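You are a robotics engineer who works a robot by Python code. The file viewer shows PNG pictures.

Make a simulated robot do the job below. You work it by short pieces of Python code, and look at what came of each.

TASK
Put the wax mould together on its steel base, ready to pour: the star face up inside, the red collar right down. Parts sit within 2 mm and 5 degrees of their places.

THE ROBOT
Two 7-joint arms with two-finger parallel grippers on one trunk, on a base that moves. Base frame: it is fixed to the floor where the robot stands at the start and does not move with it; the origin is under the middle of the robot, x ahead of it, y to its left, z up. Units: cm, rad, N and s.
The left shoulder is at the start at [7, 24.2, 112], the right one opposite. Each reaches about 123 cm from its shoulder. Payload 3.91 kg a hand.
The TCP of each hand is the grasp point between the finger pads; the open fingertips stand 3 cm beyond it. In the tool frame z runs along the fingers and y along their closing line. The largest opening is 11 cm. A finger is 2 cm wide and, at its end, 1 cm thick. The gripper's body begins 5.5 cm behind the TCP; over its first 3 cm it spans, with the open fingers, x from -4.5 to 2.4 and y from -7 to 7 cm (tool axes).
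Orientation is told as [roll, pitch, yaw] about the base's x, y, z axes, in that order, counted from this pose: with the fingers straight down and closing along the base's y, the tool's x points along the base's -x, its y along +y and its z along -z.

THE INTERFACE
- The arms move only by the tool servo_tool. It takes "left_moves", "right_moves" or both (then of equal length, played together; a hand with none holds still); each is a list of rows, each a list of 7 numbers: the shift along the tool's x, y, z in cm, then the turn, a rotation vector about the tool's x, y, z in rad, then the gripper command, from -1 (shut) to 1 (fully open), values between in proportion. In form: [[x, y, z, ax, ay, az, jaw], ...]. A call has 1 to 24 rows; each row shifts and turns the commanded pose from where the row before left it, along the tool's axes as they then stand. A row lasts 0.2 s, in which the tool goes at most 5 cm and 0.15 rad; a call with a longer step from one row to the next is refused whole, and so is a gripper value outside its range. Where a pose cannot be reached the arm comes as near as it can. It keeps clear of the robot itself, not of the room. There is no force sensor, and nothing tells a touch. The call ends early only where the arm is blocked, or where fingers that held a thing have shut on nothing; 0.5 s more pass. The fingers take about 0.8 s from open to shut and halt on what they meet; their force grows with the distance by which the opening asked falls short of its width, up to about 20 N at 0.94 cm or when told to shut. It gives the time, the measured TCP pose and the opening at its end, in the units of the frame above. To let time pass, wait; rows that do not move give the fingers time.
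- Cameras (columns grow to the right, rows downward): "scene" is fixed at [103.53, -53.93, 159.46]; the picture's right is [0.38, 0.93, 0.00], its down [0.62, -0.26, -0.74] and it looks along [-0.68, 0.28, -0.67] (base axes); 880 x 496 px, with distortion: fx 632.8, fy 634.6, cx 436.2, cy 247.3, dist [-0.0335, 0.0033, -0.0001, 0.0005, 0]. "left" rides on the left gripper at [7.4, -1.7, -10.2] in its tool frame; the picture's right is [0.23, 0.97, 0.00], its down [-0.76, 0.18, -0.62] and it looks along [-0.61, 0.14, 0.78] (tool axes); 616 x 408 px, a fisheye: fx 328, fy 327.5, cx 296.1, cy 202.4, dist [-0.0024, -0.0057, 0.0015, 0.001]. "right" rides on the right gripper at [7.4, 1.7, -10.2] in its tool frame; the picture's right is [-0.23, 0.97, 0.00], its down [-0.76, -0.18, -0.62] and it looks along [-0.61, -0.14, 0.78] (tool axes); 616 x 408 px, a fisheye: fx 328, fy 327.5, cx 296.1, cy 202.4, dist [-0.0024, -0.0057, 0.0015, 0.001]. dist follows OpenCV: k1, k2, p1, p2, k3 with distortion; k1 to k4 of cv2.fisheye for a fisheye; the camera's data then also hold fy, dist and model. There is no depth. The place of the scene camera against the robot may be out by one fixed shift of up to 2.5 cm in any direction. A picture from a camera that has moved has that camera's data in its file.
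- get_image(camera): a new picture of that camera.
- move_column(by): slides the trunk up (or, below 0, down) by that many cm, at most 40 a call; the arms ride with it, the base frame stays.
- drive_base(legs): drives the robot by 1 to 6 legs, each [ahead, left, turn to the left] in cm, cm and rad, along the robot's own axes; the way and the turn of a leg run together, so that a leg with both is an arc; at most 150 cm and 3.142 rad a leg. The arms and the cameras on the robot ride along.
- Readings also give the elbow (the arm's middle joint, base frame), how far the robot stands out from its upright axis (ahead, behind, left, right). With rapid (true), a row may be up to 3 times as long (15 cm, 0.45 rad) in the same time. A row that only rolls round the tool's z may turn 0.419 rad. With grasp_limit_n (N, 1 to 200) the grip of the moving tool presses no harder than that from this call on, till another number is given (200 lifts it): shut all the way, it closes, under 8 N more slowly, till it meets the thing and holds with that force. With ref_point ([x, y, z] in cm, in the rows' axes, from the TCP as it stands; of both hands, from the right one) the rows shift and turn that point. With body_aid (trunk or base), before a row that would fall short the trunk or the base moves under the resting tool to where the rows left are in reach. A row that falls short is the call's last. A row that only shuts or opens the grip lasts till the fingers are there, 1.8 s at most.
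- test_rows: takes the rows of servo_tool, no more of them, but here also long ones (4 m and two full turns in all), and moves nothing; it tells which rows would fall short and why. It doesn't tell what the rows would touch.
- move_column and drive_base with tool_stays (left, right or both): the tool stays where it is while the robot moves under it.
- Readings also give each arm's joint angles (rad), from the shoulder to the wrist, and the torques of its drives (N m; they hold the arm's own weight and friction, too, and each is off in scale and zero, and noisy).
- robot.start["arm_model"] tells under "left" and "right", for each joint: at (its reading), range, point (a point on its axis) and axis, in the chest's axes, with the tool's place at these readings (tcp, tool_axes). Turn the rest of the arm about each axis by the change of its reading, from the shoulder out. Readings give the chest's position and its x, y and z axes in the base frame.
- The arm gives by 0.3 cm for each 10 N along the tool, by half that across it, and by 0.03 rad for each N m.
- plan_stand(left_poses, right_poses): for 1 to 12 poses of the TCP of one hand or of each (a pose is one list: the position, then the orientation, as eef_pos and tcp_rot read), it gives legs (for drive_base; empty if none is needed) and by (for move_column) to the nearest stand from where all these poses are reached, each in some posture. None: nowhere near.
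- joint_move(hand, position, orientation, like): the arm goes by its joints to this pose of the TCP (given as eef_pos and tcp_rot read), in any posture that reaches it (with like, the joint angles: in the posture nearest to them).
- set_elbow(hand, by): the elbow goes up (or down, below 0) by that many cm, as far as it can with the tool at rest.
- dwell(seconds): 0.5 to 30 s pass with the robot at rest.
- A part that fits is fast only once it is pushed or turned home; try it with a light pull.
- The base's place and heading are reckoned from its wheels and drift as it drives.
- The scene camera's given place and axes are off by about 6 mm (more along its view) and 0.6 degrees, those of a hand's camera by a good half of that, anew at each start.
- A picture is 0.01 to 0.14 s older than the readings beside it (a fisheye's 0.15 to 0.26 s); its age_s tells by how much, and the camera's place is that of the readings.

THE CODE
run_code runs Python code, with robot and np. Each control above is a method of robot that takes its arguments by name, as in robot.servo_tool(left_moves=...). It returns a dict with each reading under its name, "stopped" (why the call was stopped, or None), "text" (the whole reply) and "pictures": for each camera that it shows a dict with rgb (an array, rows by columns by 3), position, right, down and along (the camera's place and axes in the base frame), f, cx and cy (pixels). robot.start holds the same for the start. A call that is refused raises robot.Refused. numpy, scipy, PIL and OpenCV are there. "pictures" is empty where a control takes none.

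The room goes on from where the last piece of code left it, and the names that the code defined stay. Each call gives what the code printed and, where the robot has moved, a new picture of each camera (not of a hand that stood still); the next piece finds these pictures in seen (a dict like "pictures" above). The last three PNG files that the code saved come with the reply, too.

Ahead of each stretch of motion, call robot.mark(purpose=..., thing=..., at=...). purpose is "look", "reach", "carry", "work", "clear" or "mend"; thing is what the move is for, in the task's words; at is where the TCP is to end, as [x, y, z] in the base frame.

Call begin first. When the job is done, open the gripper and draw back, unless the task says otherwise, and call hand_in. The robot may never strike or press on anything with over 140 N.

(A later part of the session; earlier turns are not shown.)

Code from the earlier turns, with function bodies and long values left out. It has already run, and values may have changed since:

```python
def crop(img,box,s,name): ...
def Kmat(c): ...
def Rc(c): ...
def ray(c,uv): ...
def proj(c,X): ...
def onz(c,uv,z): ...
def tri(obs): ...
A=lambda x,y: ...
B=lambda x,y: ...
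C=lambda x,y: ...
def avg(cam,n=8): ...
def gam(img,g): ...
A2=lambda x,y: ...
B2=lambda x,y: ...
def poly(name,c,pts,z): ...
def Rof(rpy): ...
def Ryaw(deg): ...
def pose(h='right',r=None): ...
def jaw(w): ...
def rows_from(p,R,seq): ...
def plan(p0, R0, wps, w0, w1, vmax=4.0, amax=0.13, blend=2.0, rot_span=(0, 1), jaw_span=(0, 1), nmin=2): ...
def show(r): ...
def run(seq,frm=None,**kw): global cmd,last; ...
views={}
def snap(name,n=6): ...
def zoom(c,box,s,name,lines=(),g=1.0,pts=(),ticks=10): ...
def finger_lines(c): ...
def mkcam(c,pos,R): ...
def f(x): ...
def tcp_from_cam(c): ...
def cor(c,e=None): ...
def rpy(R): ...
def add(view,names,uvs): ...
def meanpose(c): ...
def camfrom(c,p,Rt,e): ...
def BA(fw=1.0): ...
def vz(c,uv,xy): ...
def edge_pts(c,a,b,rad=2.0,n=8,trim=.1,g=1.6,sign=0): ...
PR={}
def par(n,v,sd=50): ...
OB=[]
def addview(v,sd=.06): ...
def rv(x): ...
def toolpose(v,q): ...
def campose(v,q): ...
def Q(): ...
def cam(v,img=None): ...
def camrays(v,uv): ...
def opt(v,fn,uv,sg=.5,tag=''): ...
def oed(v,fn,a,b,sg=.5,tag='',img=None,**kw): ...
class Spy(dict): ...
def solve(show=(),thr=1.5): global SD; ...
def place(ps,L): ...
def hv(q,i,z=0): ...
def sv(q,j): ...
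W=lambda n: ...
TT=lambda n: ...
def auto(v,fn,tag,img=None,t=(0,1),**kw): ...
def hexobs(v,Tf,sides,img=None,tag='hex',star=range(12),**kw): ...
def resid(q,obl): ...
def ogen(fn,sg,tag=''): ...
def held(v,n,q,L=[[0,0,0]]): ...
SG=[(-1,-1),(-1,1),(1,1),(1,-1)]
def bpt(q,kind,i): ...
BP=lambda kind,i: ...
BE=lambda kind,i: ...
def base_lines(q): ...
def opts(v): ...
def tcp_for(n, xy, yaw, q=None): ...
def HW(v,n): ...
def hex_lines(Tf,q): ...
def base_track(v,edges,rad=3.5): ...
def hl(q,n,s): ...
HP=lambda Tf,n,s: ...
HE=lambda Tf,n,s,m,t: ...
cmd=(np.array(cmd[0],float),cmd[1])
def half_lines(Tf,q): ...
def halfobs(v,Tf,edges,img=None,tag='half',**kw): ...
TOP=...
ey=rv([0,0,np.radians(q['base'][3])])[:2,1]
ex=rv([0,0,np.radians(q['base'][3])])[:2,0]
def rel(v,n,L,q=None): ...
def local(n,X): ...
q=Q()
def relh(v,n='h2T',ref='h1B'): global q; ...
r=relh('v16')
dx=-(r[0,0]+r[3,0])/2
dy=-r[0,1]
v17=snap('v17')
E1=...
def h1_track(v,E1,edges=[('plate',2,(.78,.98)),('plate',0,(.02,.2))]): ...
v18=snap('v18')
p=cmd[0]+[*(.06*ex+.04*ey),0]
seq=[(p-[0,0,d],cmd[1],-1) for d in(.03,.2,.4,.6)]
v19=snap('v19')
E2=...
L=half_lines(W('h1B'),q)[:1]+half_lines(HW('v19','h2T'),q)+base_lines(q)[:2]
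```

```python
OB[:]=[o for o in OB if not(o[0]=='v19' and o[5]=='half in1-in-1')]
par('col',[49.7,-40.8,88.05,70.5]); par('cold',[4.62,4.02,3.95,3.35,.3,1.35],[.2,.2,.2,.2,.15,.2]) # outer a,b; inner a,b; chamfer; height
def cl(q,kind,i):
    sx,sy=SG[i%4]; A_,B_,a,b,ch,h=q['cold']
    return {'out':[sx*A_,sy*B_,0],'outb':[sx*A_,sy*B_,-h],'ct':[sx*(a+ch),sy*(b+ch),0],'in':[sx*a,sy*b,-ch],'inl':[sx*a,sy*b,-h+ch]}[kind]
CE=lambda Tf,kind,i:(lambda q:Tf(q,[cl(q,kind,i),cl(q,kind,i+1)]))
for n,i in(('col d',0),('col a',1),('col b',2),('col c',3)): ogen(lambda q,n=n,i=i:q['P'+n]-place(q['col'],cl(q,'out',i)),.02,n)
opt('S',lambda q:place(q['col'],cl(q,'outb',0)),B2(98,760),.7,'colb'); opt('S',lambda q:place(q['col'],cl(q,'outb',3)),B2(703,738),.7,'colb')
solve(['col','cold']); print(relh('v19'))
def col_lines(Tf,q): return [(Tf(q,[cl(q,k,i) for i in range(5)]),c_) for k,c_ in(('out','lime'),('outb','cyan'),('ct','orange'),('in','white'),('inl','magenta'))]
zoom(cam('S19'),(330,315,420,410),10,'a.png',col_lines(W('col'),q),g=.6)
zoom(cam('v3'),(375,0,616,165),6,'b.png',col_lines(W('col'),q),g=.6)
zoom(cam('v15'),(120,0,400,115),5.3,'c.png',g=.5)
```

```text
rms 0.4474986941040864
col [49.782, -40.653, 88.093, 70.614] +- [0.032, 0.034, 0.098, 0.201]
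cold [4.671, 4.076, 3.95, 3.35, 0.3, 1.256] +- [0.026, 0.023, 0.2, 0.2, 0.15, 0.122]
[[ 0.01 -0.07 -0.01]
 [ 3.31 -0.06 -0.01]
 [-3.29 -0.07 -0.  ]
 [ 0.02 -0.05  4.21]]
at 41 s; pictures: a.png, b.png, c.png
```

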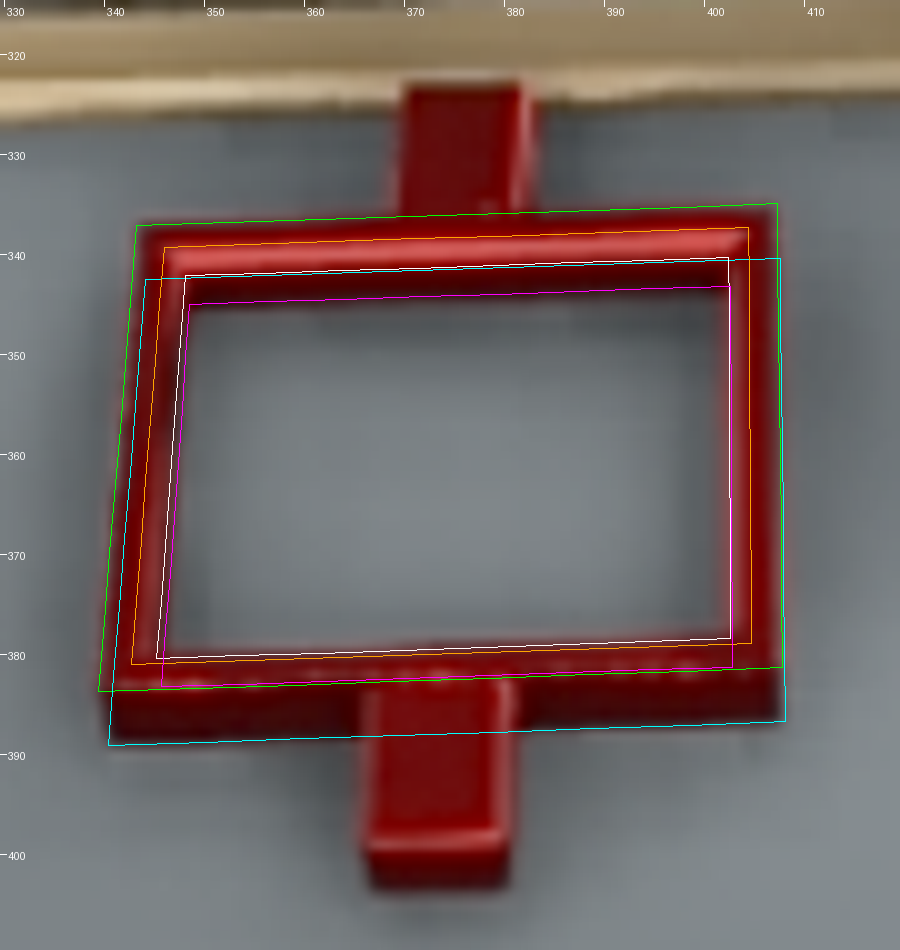

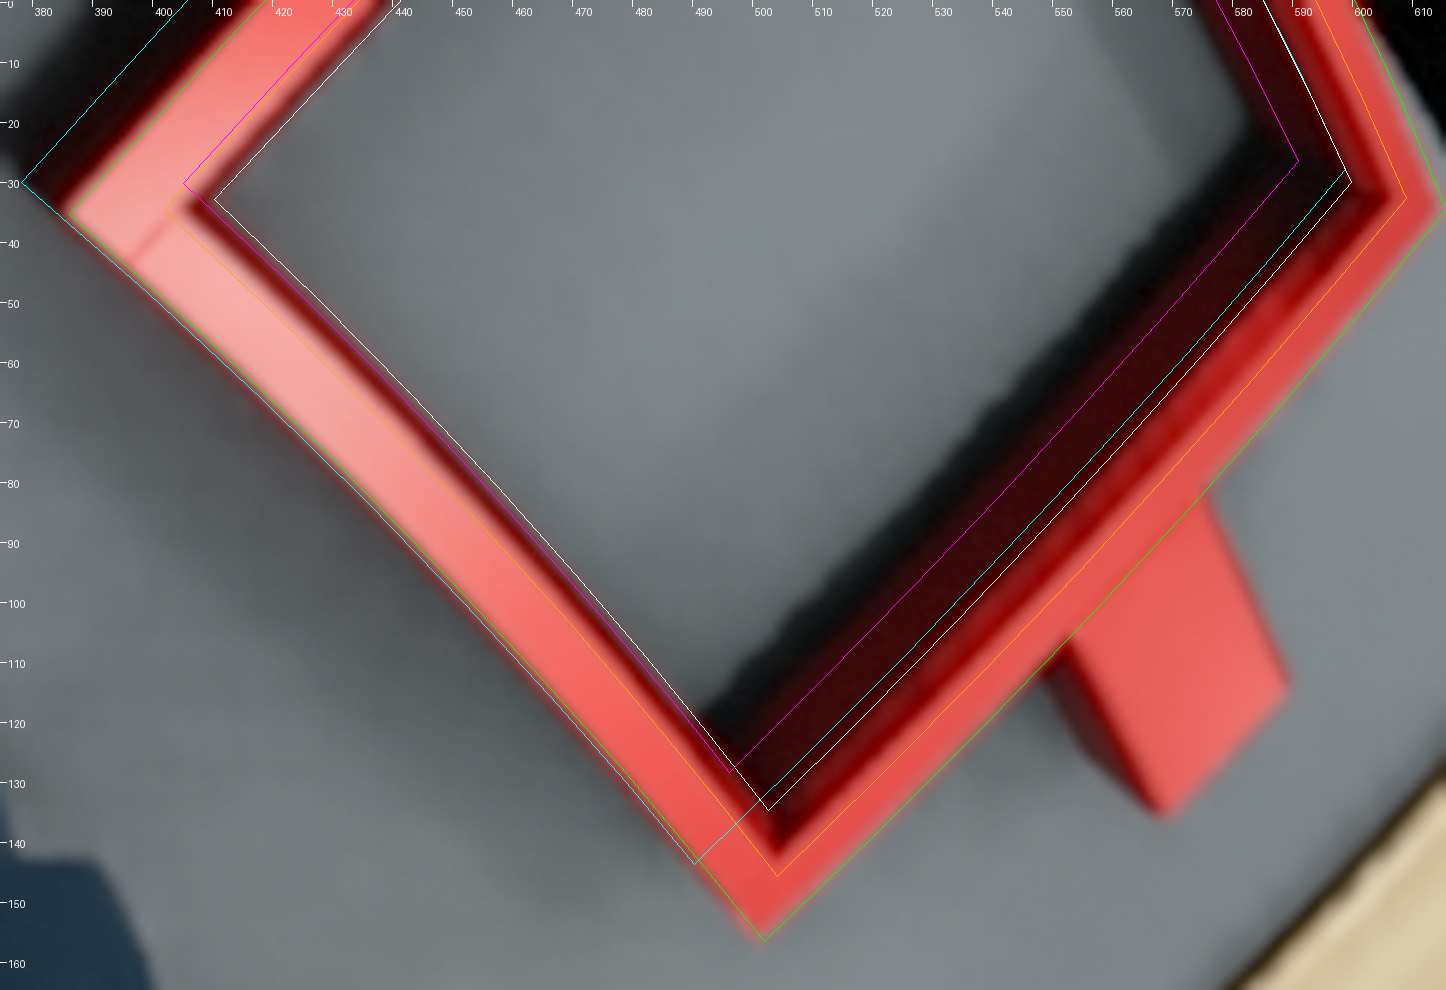

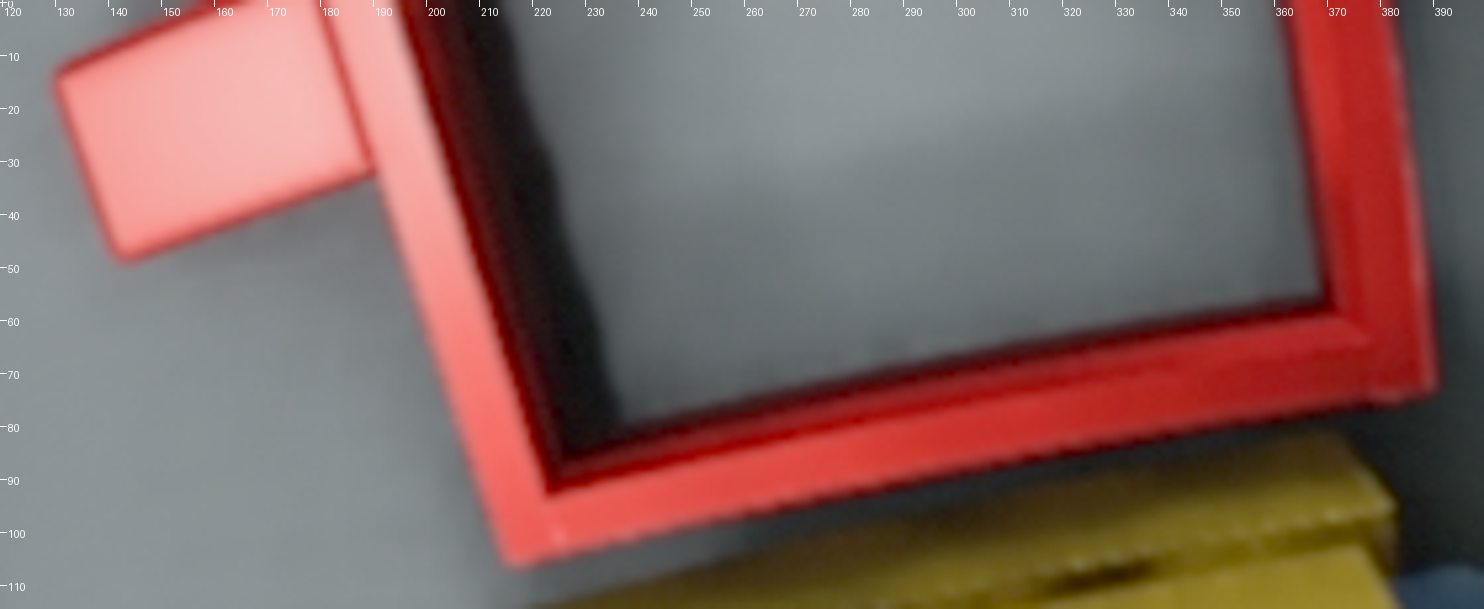

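```python
g3=q['col'][:3].copy(); psi3=q['col'][3]-90
up=cmd[0]+[0,0,3.6]
s1=[(cmd[0],cmd[1],jaw(9.2))]+plan(cmd[0],cmd[1],[up,cmd[1]],9.2,10.2,vmax=2)
s2=plan(up,cmd[1],[[57.4,-18,97.4],[g3[0],g3[1],94.2],Ryaw(psi3)],10.2,11,blend=3,amax=.145,jaw_span=(0,.1))
robot.mark(purpose='clear',thing='second mould half',at=up.tolist())
run(s1,frm=cmd); v20=snap('v20'); addview('v20')
robot.mark(purpose='reach',thing='red collar',at=[float(g3[0]),float(g3[1]),89.9])
run(s2,frm=cmd); v21=snap('v21'); addview('v21'); print(v21['mp'][0],rpy(v21['mp'][1]))
views['S21']=avg('scene')
par('h2B',[*q['base'][:2],q['h1B'][2],q['base'][3]]); q=Q()
L=half_lines(W('h1B'),q)[:1]+half_lines(W('h2B'),q)[:1]+base_lines(q)[:2]
Z20=zoom(cam('v20'),(150,0,460,230),4.2,'a.png',L,g=.7)
Z21=zoom(cam('v21'),(140,0,460,240),4.6,'b.png',col_lines(W('col'),q),g=.6)
zoom(cam('S21'),(548,300,650,390),10,'c.png',L,g=.6)
```

```text
5 rows; aim [ 59.01 -13.14  96.16]
t 42.2 stopped None pos [59.06, -13.07, 96.35] rot deg [ 0.34 -0.11 66.35] w 10.02
  q [-0.946, 2.443, 0.942, 2.236, 1.838, -1.141, 0.171] tau [40.72, 6.61, 10.86, -4.68, 0.03, 0.05, -0.33] chest [1.17, -0.2, 112.01]
13 rows; aim [ 49.78 -40.65  94.2 ]
t 45.3 stopped None pos [49.98, -40.5, 94.26] rot deg [ -0.06   0.06 -19.37] w 11.01
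  q [-0.576, 1.751, 0.557, 2.393, 1.648, -1.44, 1.253] tau [21.2, 25.1, 11.23, -2.02, 0.07, 0.03, -0.27] chest [1.04, -0.34, 111.92]
[ 49.97 -40.43  94.25] [ -0.04   0.13 -19.31]
at 45 s; pictures: scene, right, a.png, b.png, c.png
```

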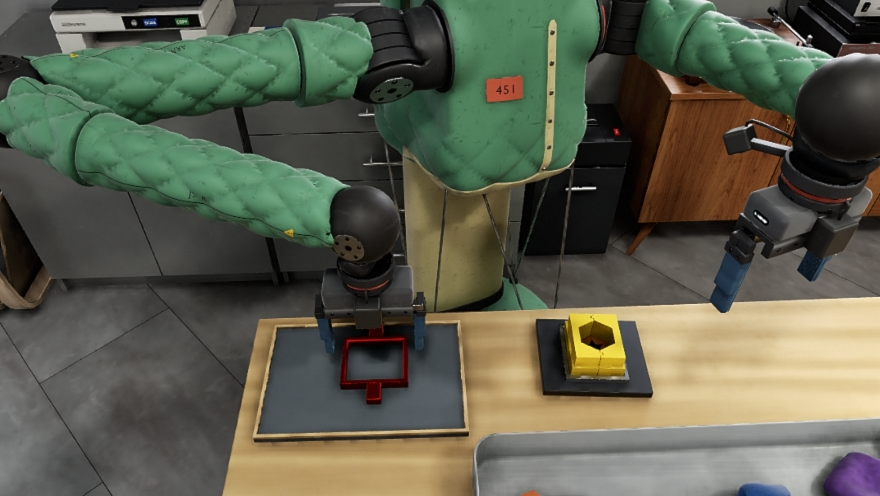

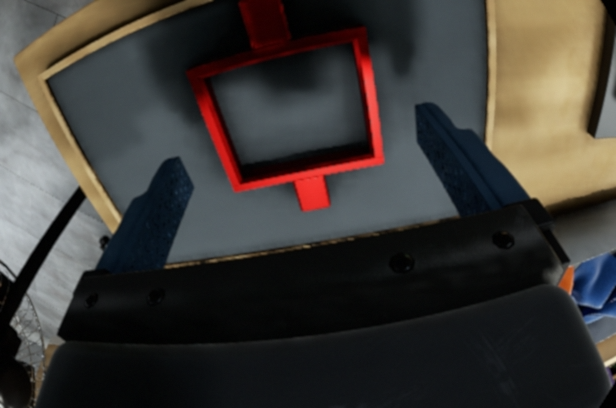

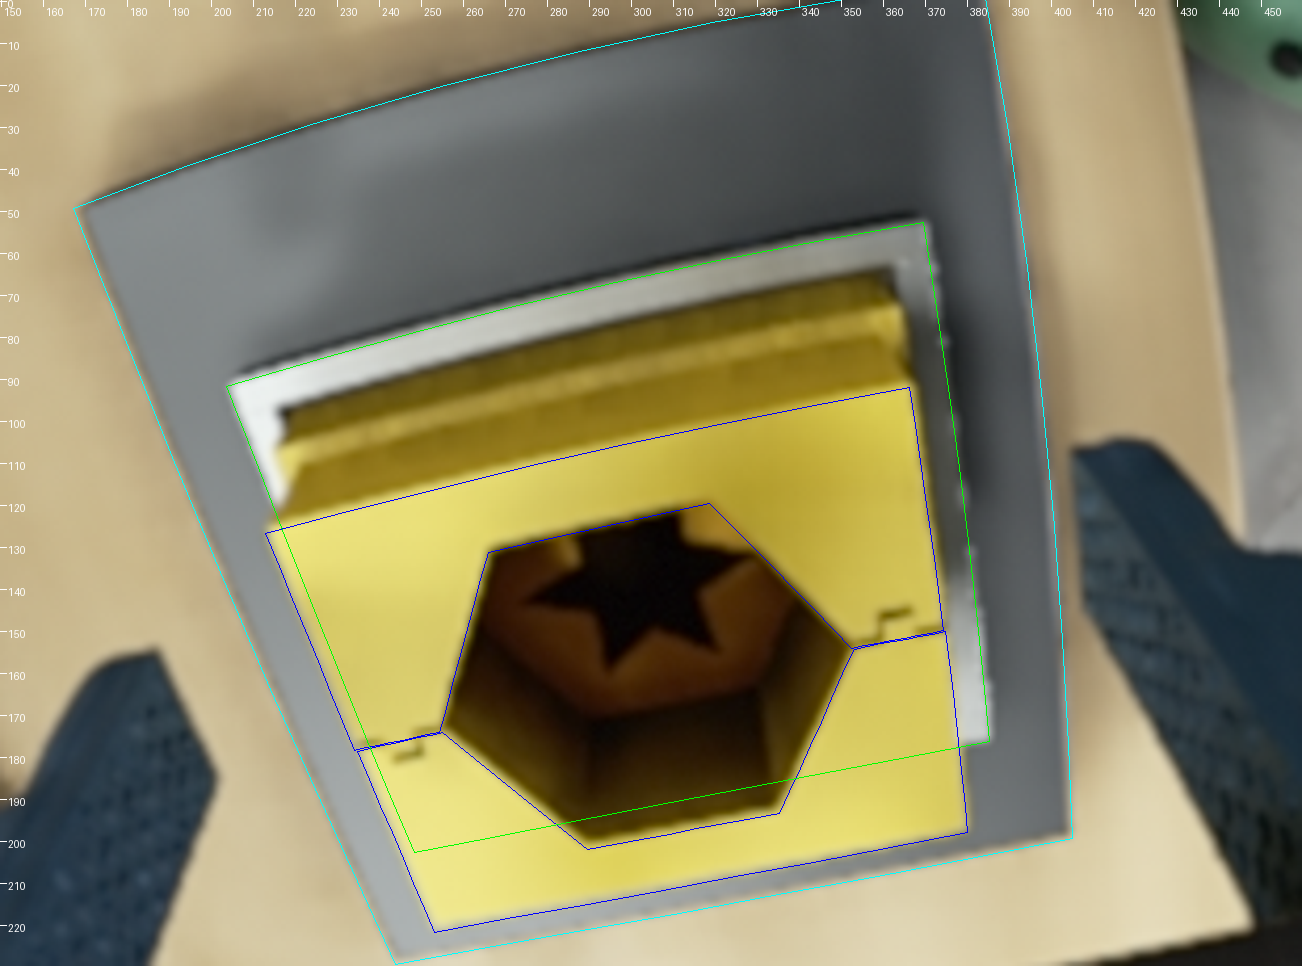

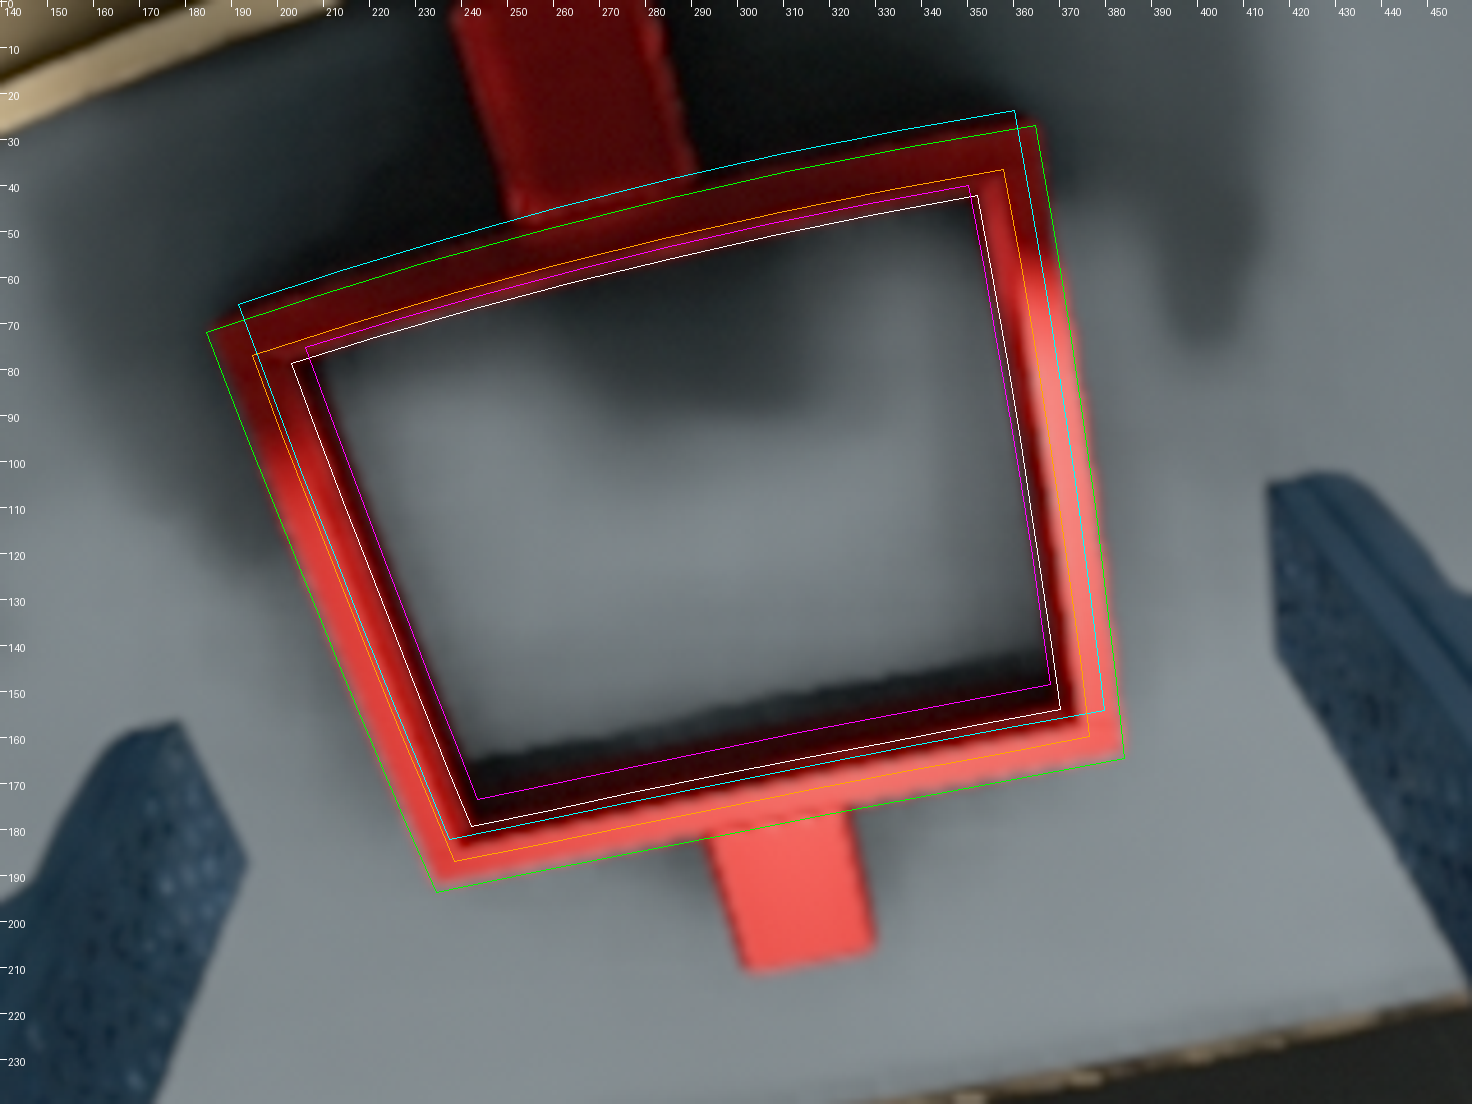

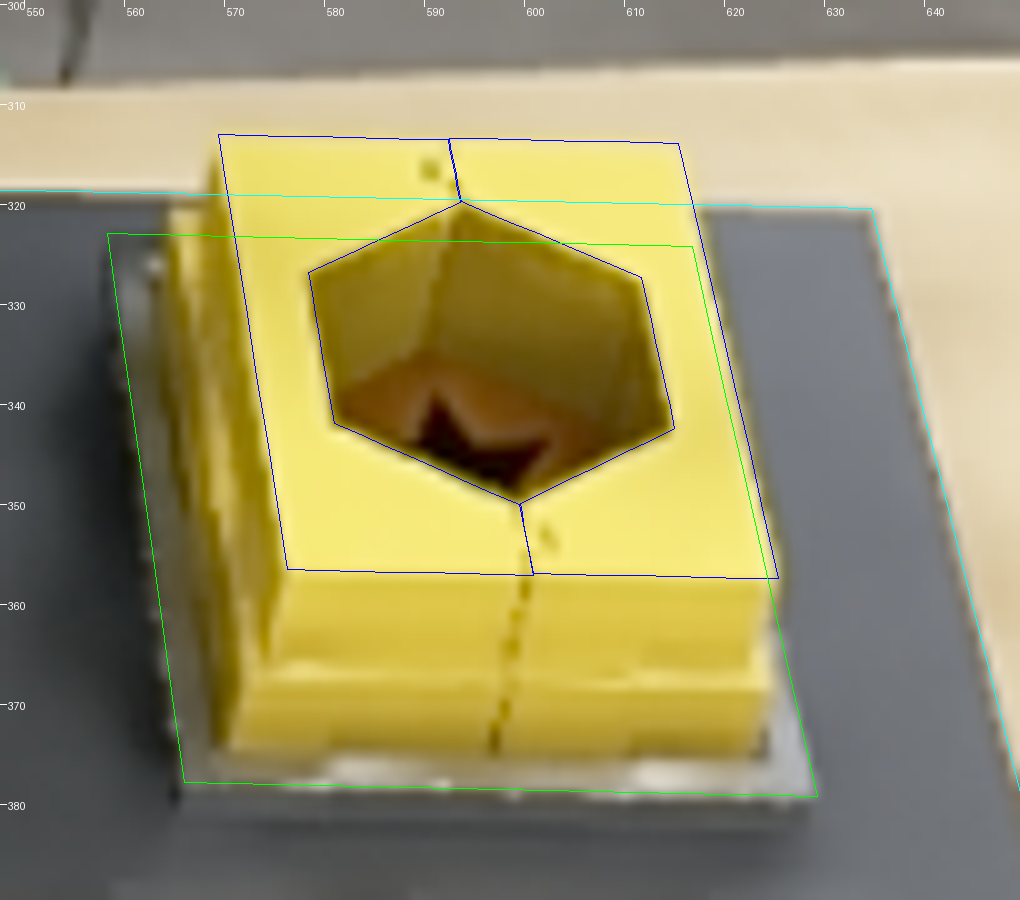

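```python
def colobs(v,Tf,edges,img=None,tag='col',**kw):
    for e in edges:
        k=dict(n=5,sg=.6,trim=.08); k.update(kw)
        auto(v,CE(Tf,e[0],e[1]),tag+' %s%d'%e[:2],img,t=e[2] if len(e)>2 else (0,1),**k)
PR['cold'][0][4]=.2; PR['cold'][1][4]=.2; PR['cold'][0][5]=1.4
ogen(lambda q:q['col'][2]-q['cold'][5]-(q['h1'][2]-4.22),.05,'same floor')
for kind,i,p_ in[('out',0,(438,888)),('out',3,(1126,755)),('out',1,(208,326)),('out',2,(1038,120)),('ct',0,(461,846)),('ct',3,(1075,722))]: opt('v21',lambda q,kind=kind,i=i:place(q['col'],cl(q,kind,i)),Z21(*p_),.9,'col')
par('h1C',PR['h1B'][0])
for rad in(3.5,2):
    n0=len(OB)
    colobs('v21',W('col'),[('out',0,(0,.6)),('out',2,(.3,1)),('out',3,(0,.36)),('out',3,(.64,1)),('ct',3),('ct',2,(.4,1))],rad=rad)
    halfobs('v20',W('h1C'),TOP,rad=rad); halfobs('v20',W('h2B'),TOP,rad=rad)
    halfobs('S21',W('h1C'),TOP,rad=1.5,sg=.8); halfobs('S21',W('h2B'),TOP,rad=1.5,sg=.8)
    for kind,i,t in [('plate',2,(.05,.95)),('plate',0,(.05,.95)),('out',2,(.8,.98)),('out',0,(.75,.98))]: auto('v20',BE(kind,i),kind+str(i),t=t,n=5,sg=.7,rad=rad)
    opt('v20',BP('out',3),Z20(226,381),.8,'out3'); opt('v20',BP('out',1),Z20(993,741),.8,'out1'); opt('v20',BP('plate',1),Z20(1072,833),.8,'plate1')
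    solve(['col','cold','h1C','h2B','base','half','d_v21'] if rad==2 else [],thr=1.5 if rad==2 else 99)
    if rad>2: del OB[n0:]
q=Q(); g3=q['col'][:3].copy(); psi3=q['col'][3]-90
p,_=toolpose('v21',q)
seq=plan(p,cmd[1],[[g3[0],g3[1],92.3],[g3[0],g3[1],g3[2]+1.8],Ryaw(psi3)],11,10.6,vmax=1.6)
seq.append((seq[-1][0],seq[-1][1],-1))
run(seq,frm=(p,cmd[1]))
v22=snap('v22'); addview('v22'); print(v22['mp'][0],rpy(v22['mp'][1]))
Z22=zoom(cam('v22'),(140,20,460,260),4.6,'b.png',col_lines(W('col'),q)[:1],g=.6)
```

```text
rms 0.44883523806665865
rms 0.4490331845503925
  big v20 plate0 [1.1 1.7 1.7 1.8 1. ]
col [49.77, -40.643, 88.064, 70.611] +- [0.03, 0.03, 0.095, 0.146]
cold [4.664, 4.076, 3.95, 3.356, 0.203, 1.34] +- [0.017, 0.018, 0.104, 0.105, 0.103, 0.065]
h1C [59.917, -11.199, 91.428, 156.148] +- [0.027, 0.036, 0.091, 0.358]
h2B [59.927, -11.239, 91.424, -23.762] +- [0.026, 0.034, 0.091, 0.296]
base [59.942, -11.218, 87.172, -23.637] +- [0.02, 0.022, 0.09, 0.105]
half [3.903, 3.31, 2.707, 4.223, 3.605, 4.152, 2.064] +- [0.01, 0.012, 0.009, 0.02, 0.025, 0.036, 0.057]
d_v21 [0.032, -0.02, 0.042, -0.0, -0.0, 0.0] +- [0.037, 0.035, 0.052, 0.001, 0.001, 0.001]
6 rows; aim [ 49.77 -40.64  89.86]
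t 47.7 stopped None pos [49.76, -40.77, 90.09] rot deg [  0.23   0.11 -19.19] w 9.24
  q [-0.628, 1.751, 0.501, 2.395, 1.566, -1.367, 1.257] tau [17.37, 24.74, 8.44, -0.94, -0.12, -0.19, -0.38] chest [0.84, -0.33, 112.03]
[ 49.75 -40.77  90.04] [  0.19   0.08 -19.23]
at 48 s; pictures: scene, right, b.png
```

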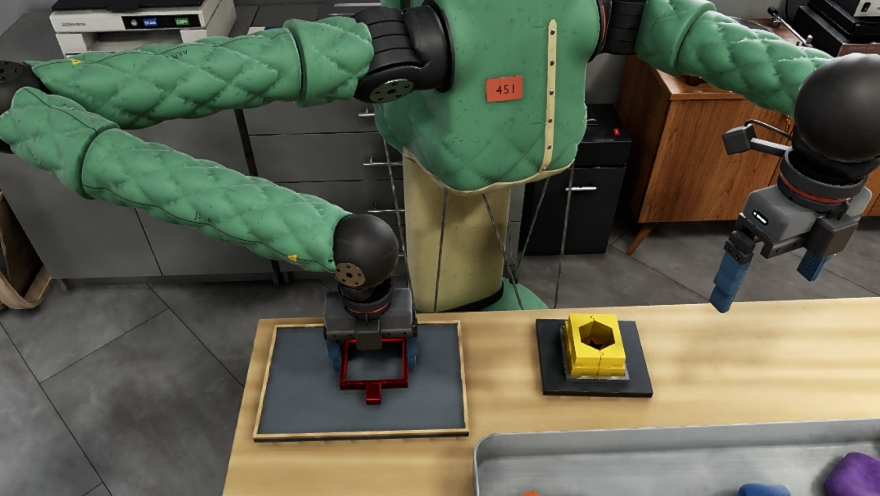

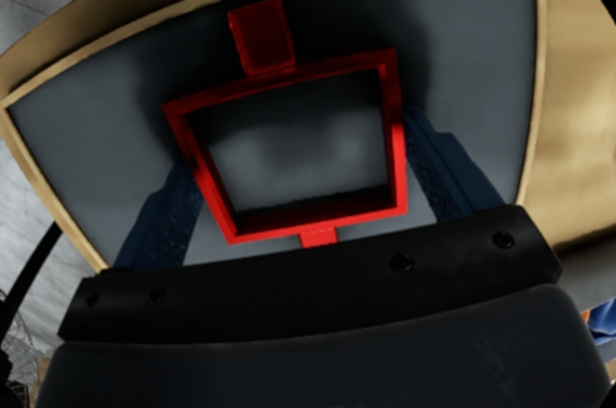

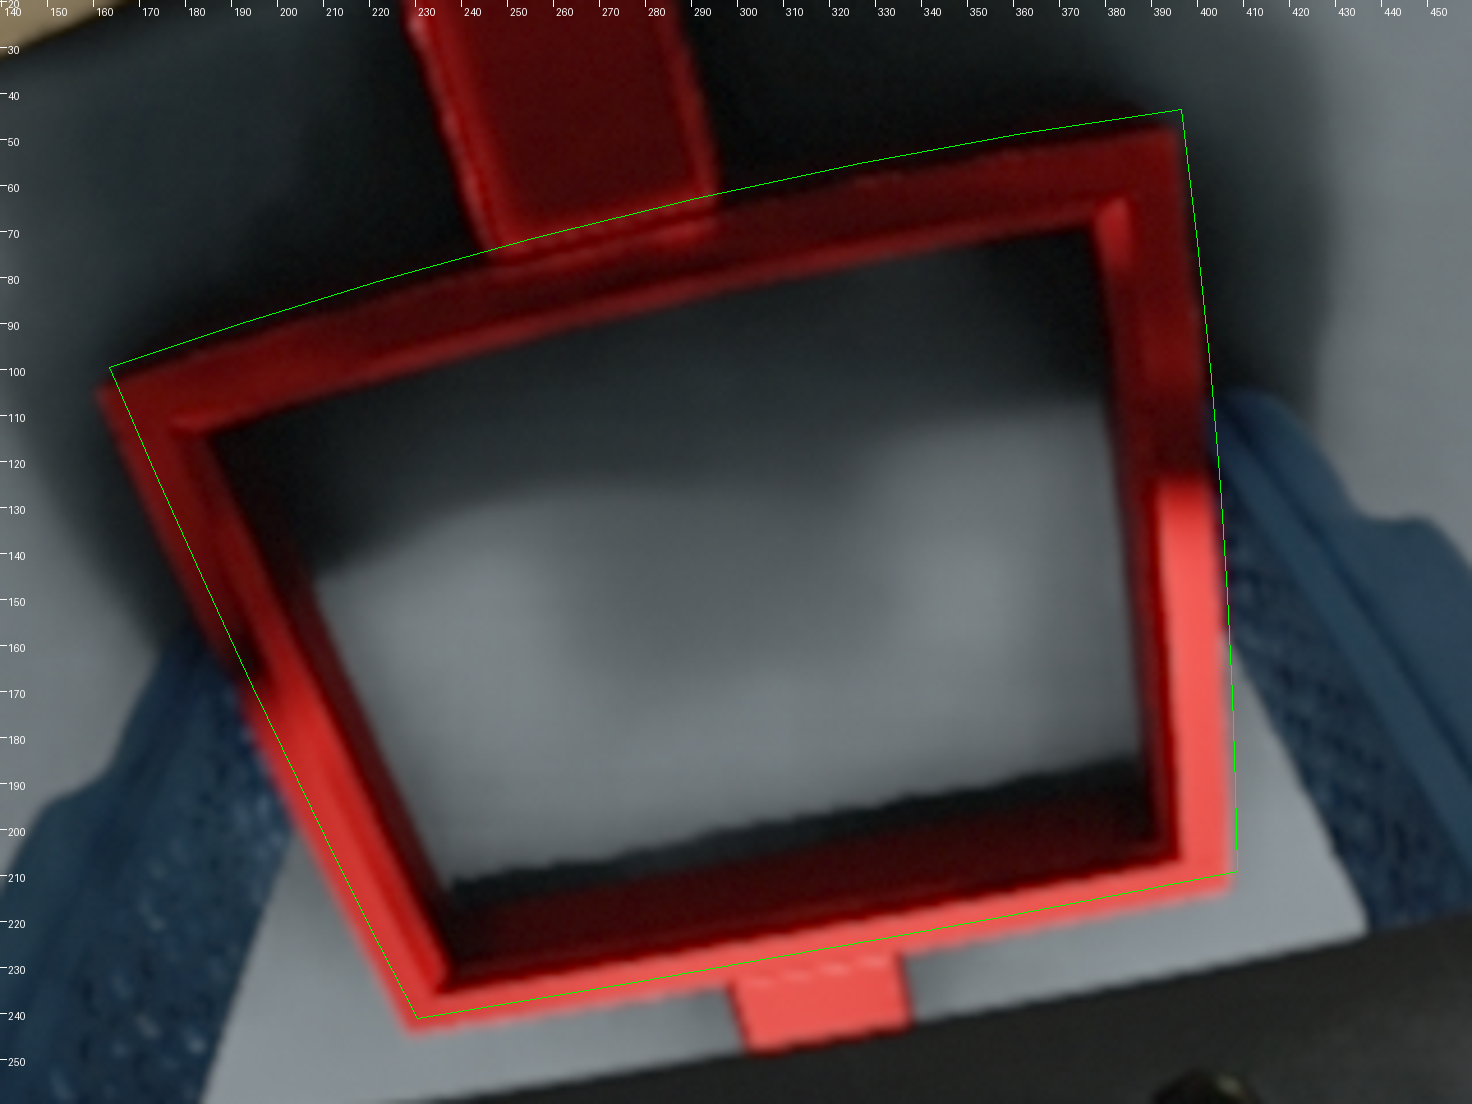

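```python
par('colT',[0.1,0,-1.95,90,0,0],[5,.03,5,1,1,1])
for kind,i,p_ in[('out',0,(408,1036)),('out',3,(1229,888)),('out',1,(94,391)),('out',2,(1177,125)),('ct',0,(433,995)),('ct',3,(1182,858)),('ct',1,(168,423)),('ct',2,(1127,197)),('in',1,(207,431)),('in',2,(1094,223))]: opt('T',lambda q,kind=kind,i=i:TT('colT')(q,cl(q,kind,i)),Z22(*p_),.9,'colT')
solve(['colT','cold'])
q=Q(); mc=(q['h1C'][:3]+q['h2B'][:3])/2; myaw=-23.7
xy,psi=tcp_for('colT',mc[:2],myaw+180); zt=mc[2]-q['colT'][2]; print(xy,psi,zt)  # zt: collar top level with mould top
p,_=toolpose('v22',q); p[2]=89.97
seq=plan(p,cmd[1],[[p[0],p[1],94],[56,-24,98.4],[*(xy-.8*ey),98.4],[*xy,zt+2.5],Ryaw(psi)],0,0,blend=[2,5,3],vmax=3.5,rot_span=(.04,.97))
robot.mark(purpose='carry',thing='red collar',at=[*map(float,xy),float(zt-.65)])
run(seq,frm=(p,cmd[1]))
v23=snap('v23'); addview('v23'); print(v23['mp'][0],rpy(v23['mp'][1])); views['S23']=avg('scene'); q=Q()
L=base_lines(q)[:1]+half_lines(W('h1C'),q)[:1]+half_lines(W('h2B'),q)[:1]+col_lines(HW('v23','colT'),q)
Z23=zoom(cam('v23'),(140,20,460,260),4.6,'b.png',L,g=.6)
zoom(cam('S23'),(545,280,655,390),10,'a.png',L,g=.6)
```

```text
rms 0.4462592121709753
  big v20 plate0 [1.1 1.7 1.7 1.8 1. ]
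colT [0.075, 0.012, -1.816, 89.717, -0.512, 0.385] +- [0.039, 0.017, 0.099, 0.207, 0.469, 0.431]
cold [4.666, 4.077, 3.916, 3.311, 0.239, 1.338] +- [0.017, 0.017, 0.026, 0.027, 0.021, 0.065]
[ 59.9  -11.29] 66.58266116297217 93.24201172927857
15 rows; aim [ 59.9  -11.29  95.74]
t 51.2 stopped None pos [59.52, -11.44, 95.52] rot deg [-0.11 -0.06 66.35] w 9.24
  q [-0.958, 2.489, 0.941, 2.218, 1.831, -1.121, 0.197] tau [41.81, 5.86, 10.79, -4.52, 0.05, 0.05, -0.27] chest [1.15, -0.23, 111.98]
[ 59.58 -11.45  95.52] [-0.13 -0.04 66.35]
at 51 s; pictures: scene, right, b.png, a.png
```

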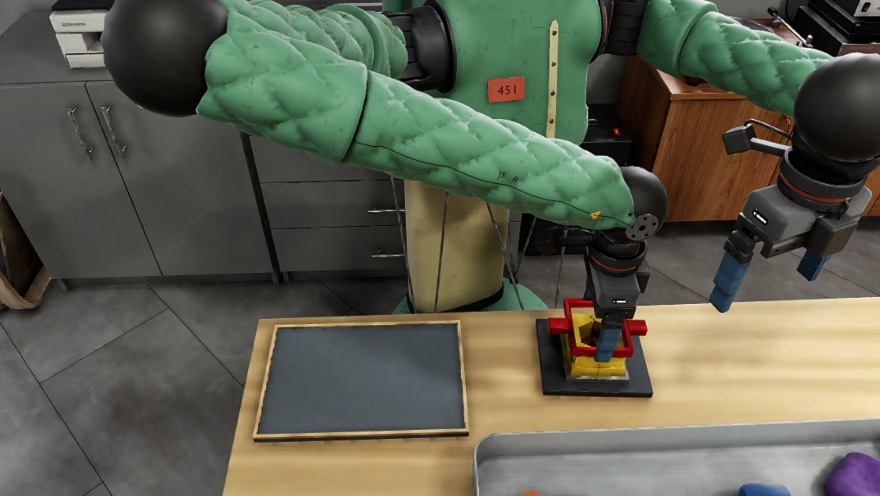

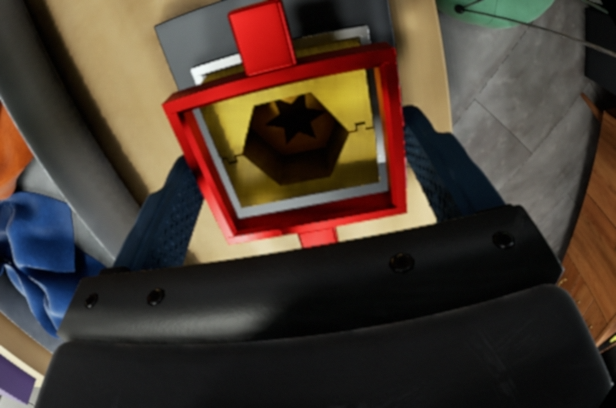

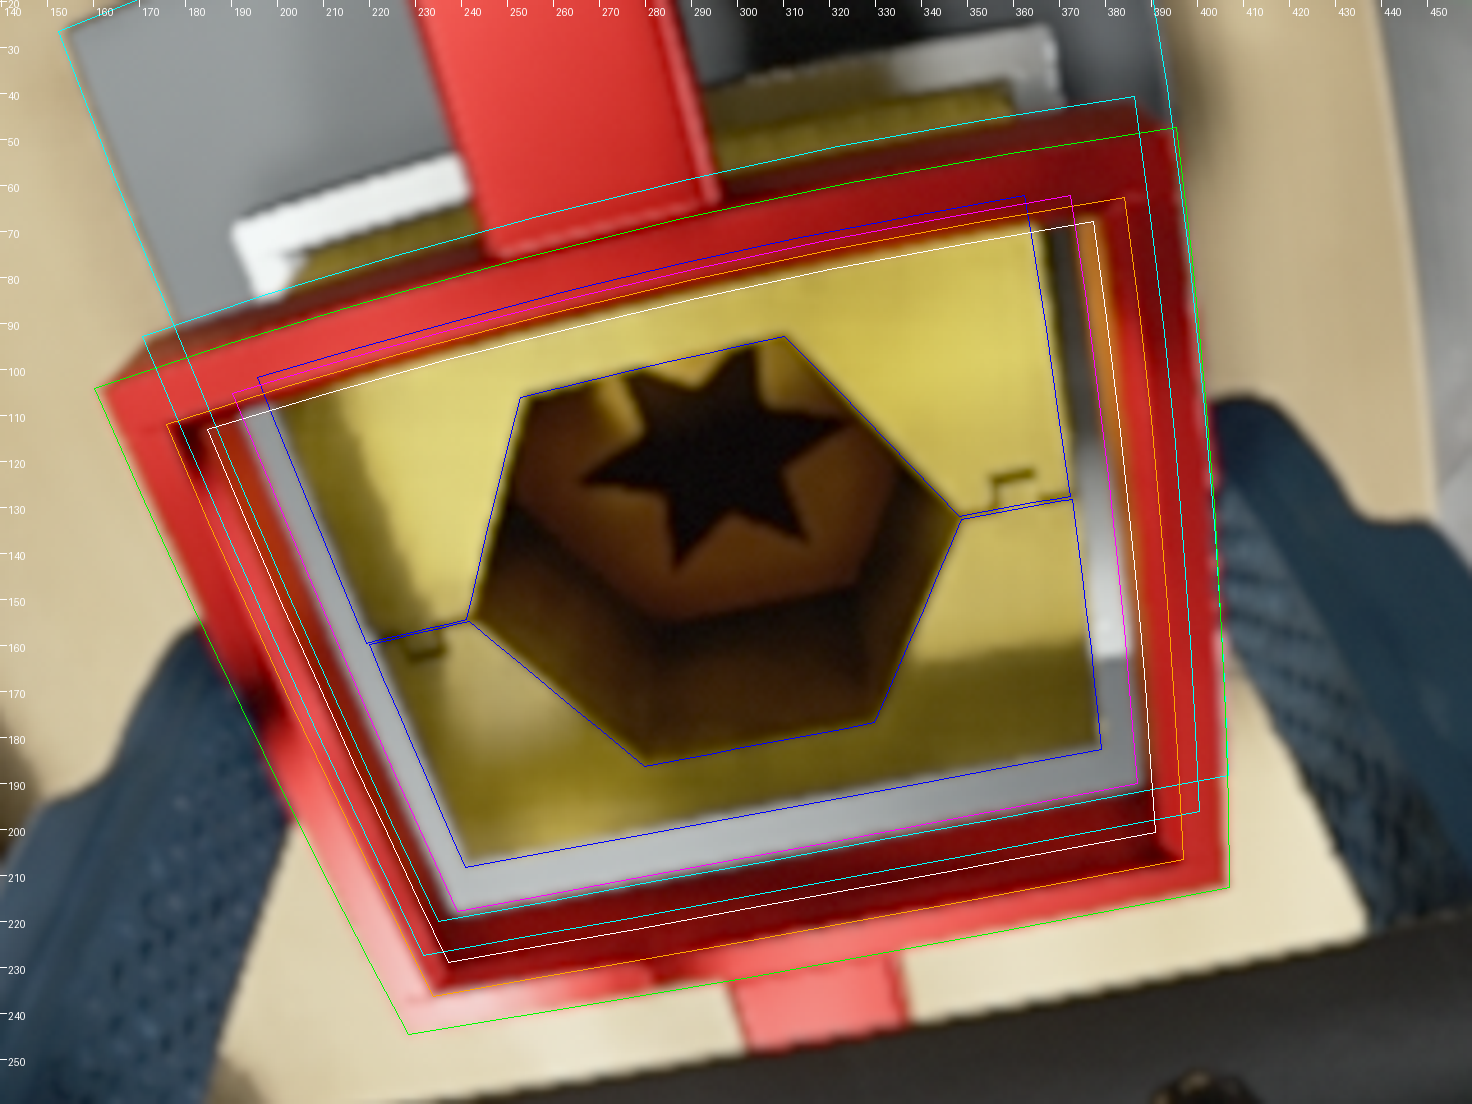

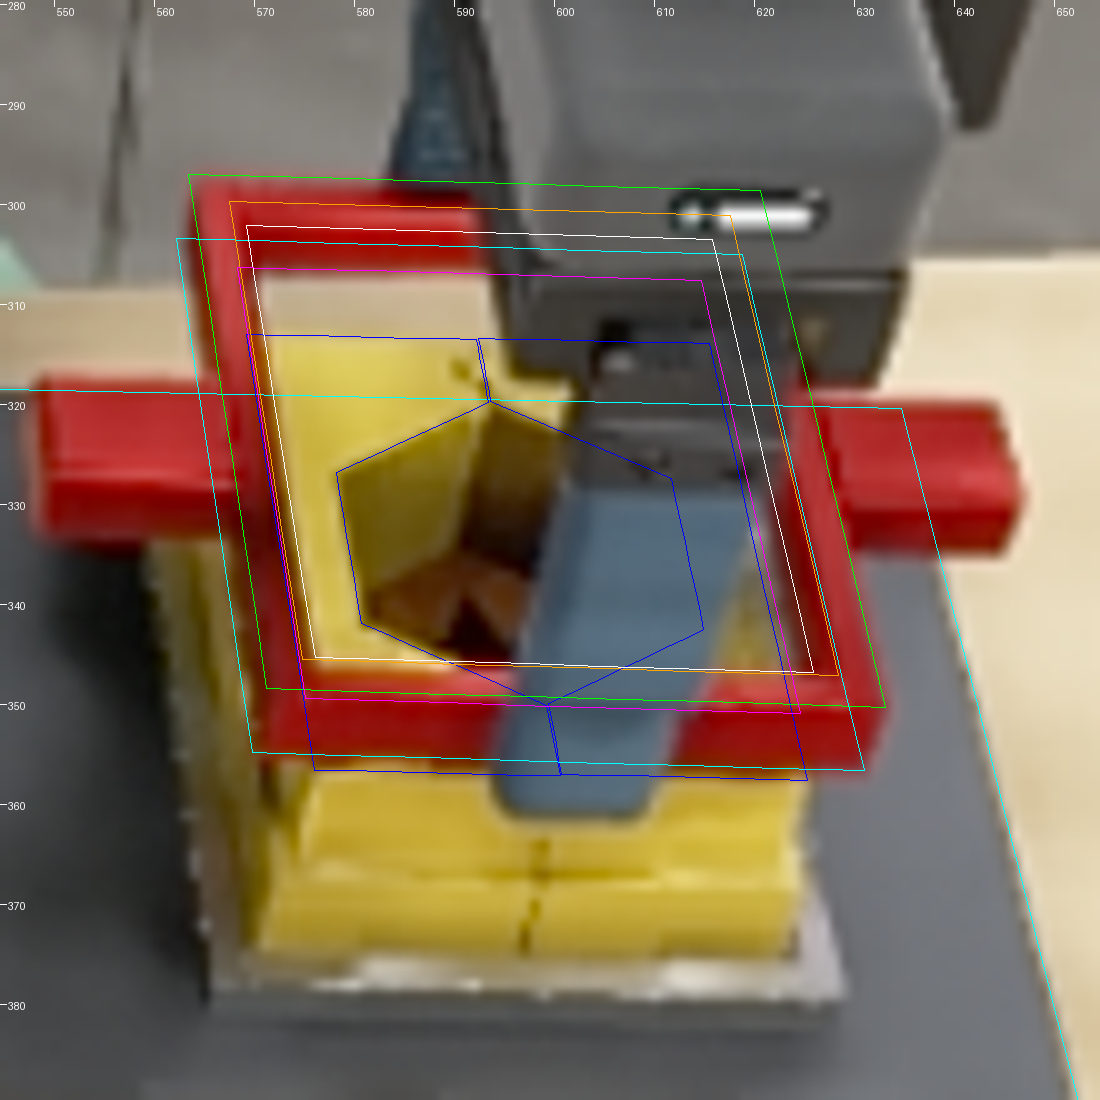

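```python
def mould_track(v,extra=None,e1=TOP,e2=TOP[3:]):
    for rad in(3.5,2):
        n0=len(OB); halfobs(v,W('h1C'),e1,rad=rad); halfobs(v,W('h2B'),e2,rad=rad)
        if extra: extra(rad)
        solve(['d_'+v] if rad==2 else [],thr=99 if rad>2 else 1.5)
        if rad>2: del OB[n0:]
OB[:]=[o for o in OB if not(o[0]=='v20' and o[5]=='plate0')]
opt('v23',BP('out',3),Z23(229,226),.8,'out3'); opt('v23',BP('out',0),Z23(1052,24),.8,'out0')
mould_track('v23',e2=TOP[3:]+[('front',-1,'back',-1,(0,.8))])
colobs('T',TT('colT'),[('out',0,(0,.35)),('out',2,(.65,1)),('out',3,(.64,1)),('out',0,(.72,1)),('in',1,(.1,.92))],'v23','colT')
colobs('T',TT('colT'),[('inl',0),('inl',2,(.4,1)),('inl',3)],'v23','colT',sg=1.0)
colobs('S23',HW('v23','colT'),[('inl',2,(.05,.4)),('outb',0,(.65,.9)),('out',2,(0,.3))],rad=1.6,sg=1.0,n=3)
solve(['colT','cold','d_v23'])
def relc(v,n='colT'):
    global q,mc
    q=Q(); mc=(q['h1C'][:3]+q['h2B'][:3])/2; h=q['cold'][5]
    return (held(v,n,q,[[0,0,-h],[4,0,-h],[-4,0,-h],[0,3.3,-h],[0,-3.3,-h],[0,0,0]])-mc)@rv([0,0,np.radians((q['h1C'][3]-180+q['h2B'][3])/2)])
print(relc('v23'),toolpose('v23',q)[0])
L=half_lines(W('h1C'),q)[:1]+half_lines(W('h2B'),q)[:1]+col_lines(HW('v23','colT'),q)
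zoom(cam('v23'),(140,20,460,260),4.2,'b.png',L,g=.6,pts=opts('v23')+[(o[6],'white') for o in OB if o[5].startswith('colT ')])
zoom(cam('S23'),(545,280,655,390),8,'a.png',L,g=.6,pts=opts('S23'))
```

```text
rms 0.4313993091979251
rms 0.4316969981431094
d_v23 [0.052, 0.015, -0.031, 0.0, -0.0, 0.0] +- [0.024, 0.027, 0.034, 0.001, 0.001, 0.001]
rms 0.4337320597086816
colT [0.083, 0.005, -1.855, 89.604, -0.695, -0.091] +- [0.032, 0.015, 0.091, 0.157, 0.321, 0.289]
cold [4.666, 4.076, 3.947, 3.34, 0.212, 1.351] +- [0.015, 0.016, 0.019, 0.021, 0.018, 0.032]
d_v23 [0.053, 0.014, -0.031, 0.0, -0.0, 0.0] +- [0.024, 0.027, 0.033, 0.001, 0.001, 0.001]
[[-0.17 -0.22  0.86]
 [-4.17 -0.2   0.8 ]
 [ 3.83 -0.24  0.92]
 [-0.18 -3.52  0.85]
 [-0.15  3.08  0.87]
 [-0.19 -0.22  2.21]] [ 59.63 -11.44  95.49]
at 51 s; pictures: b.png, a.png
```

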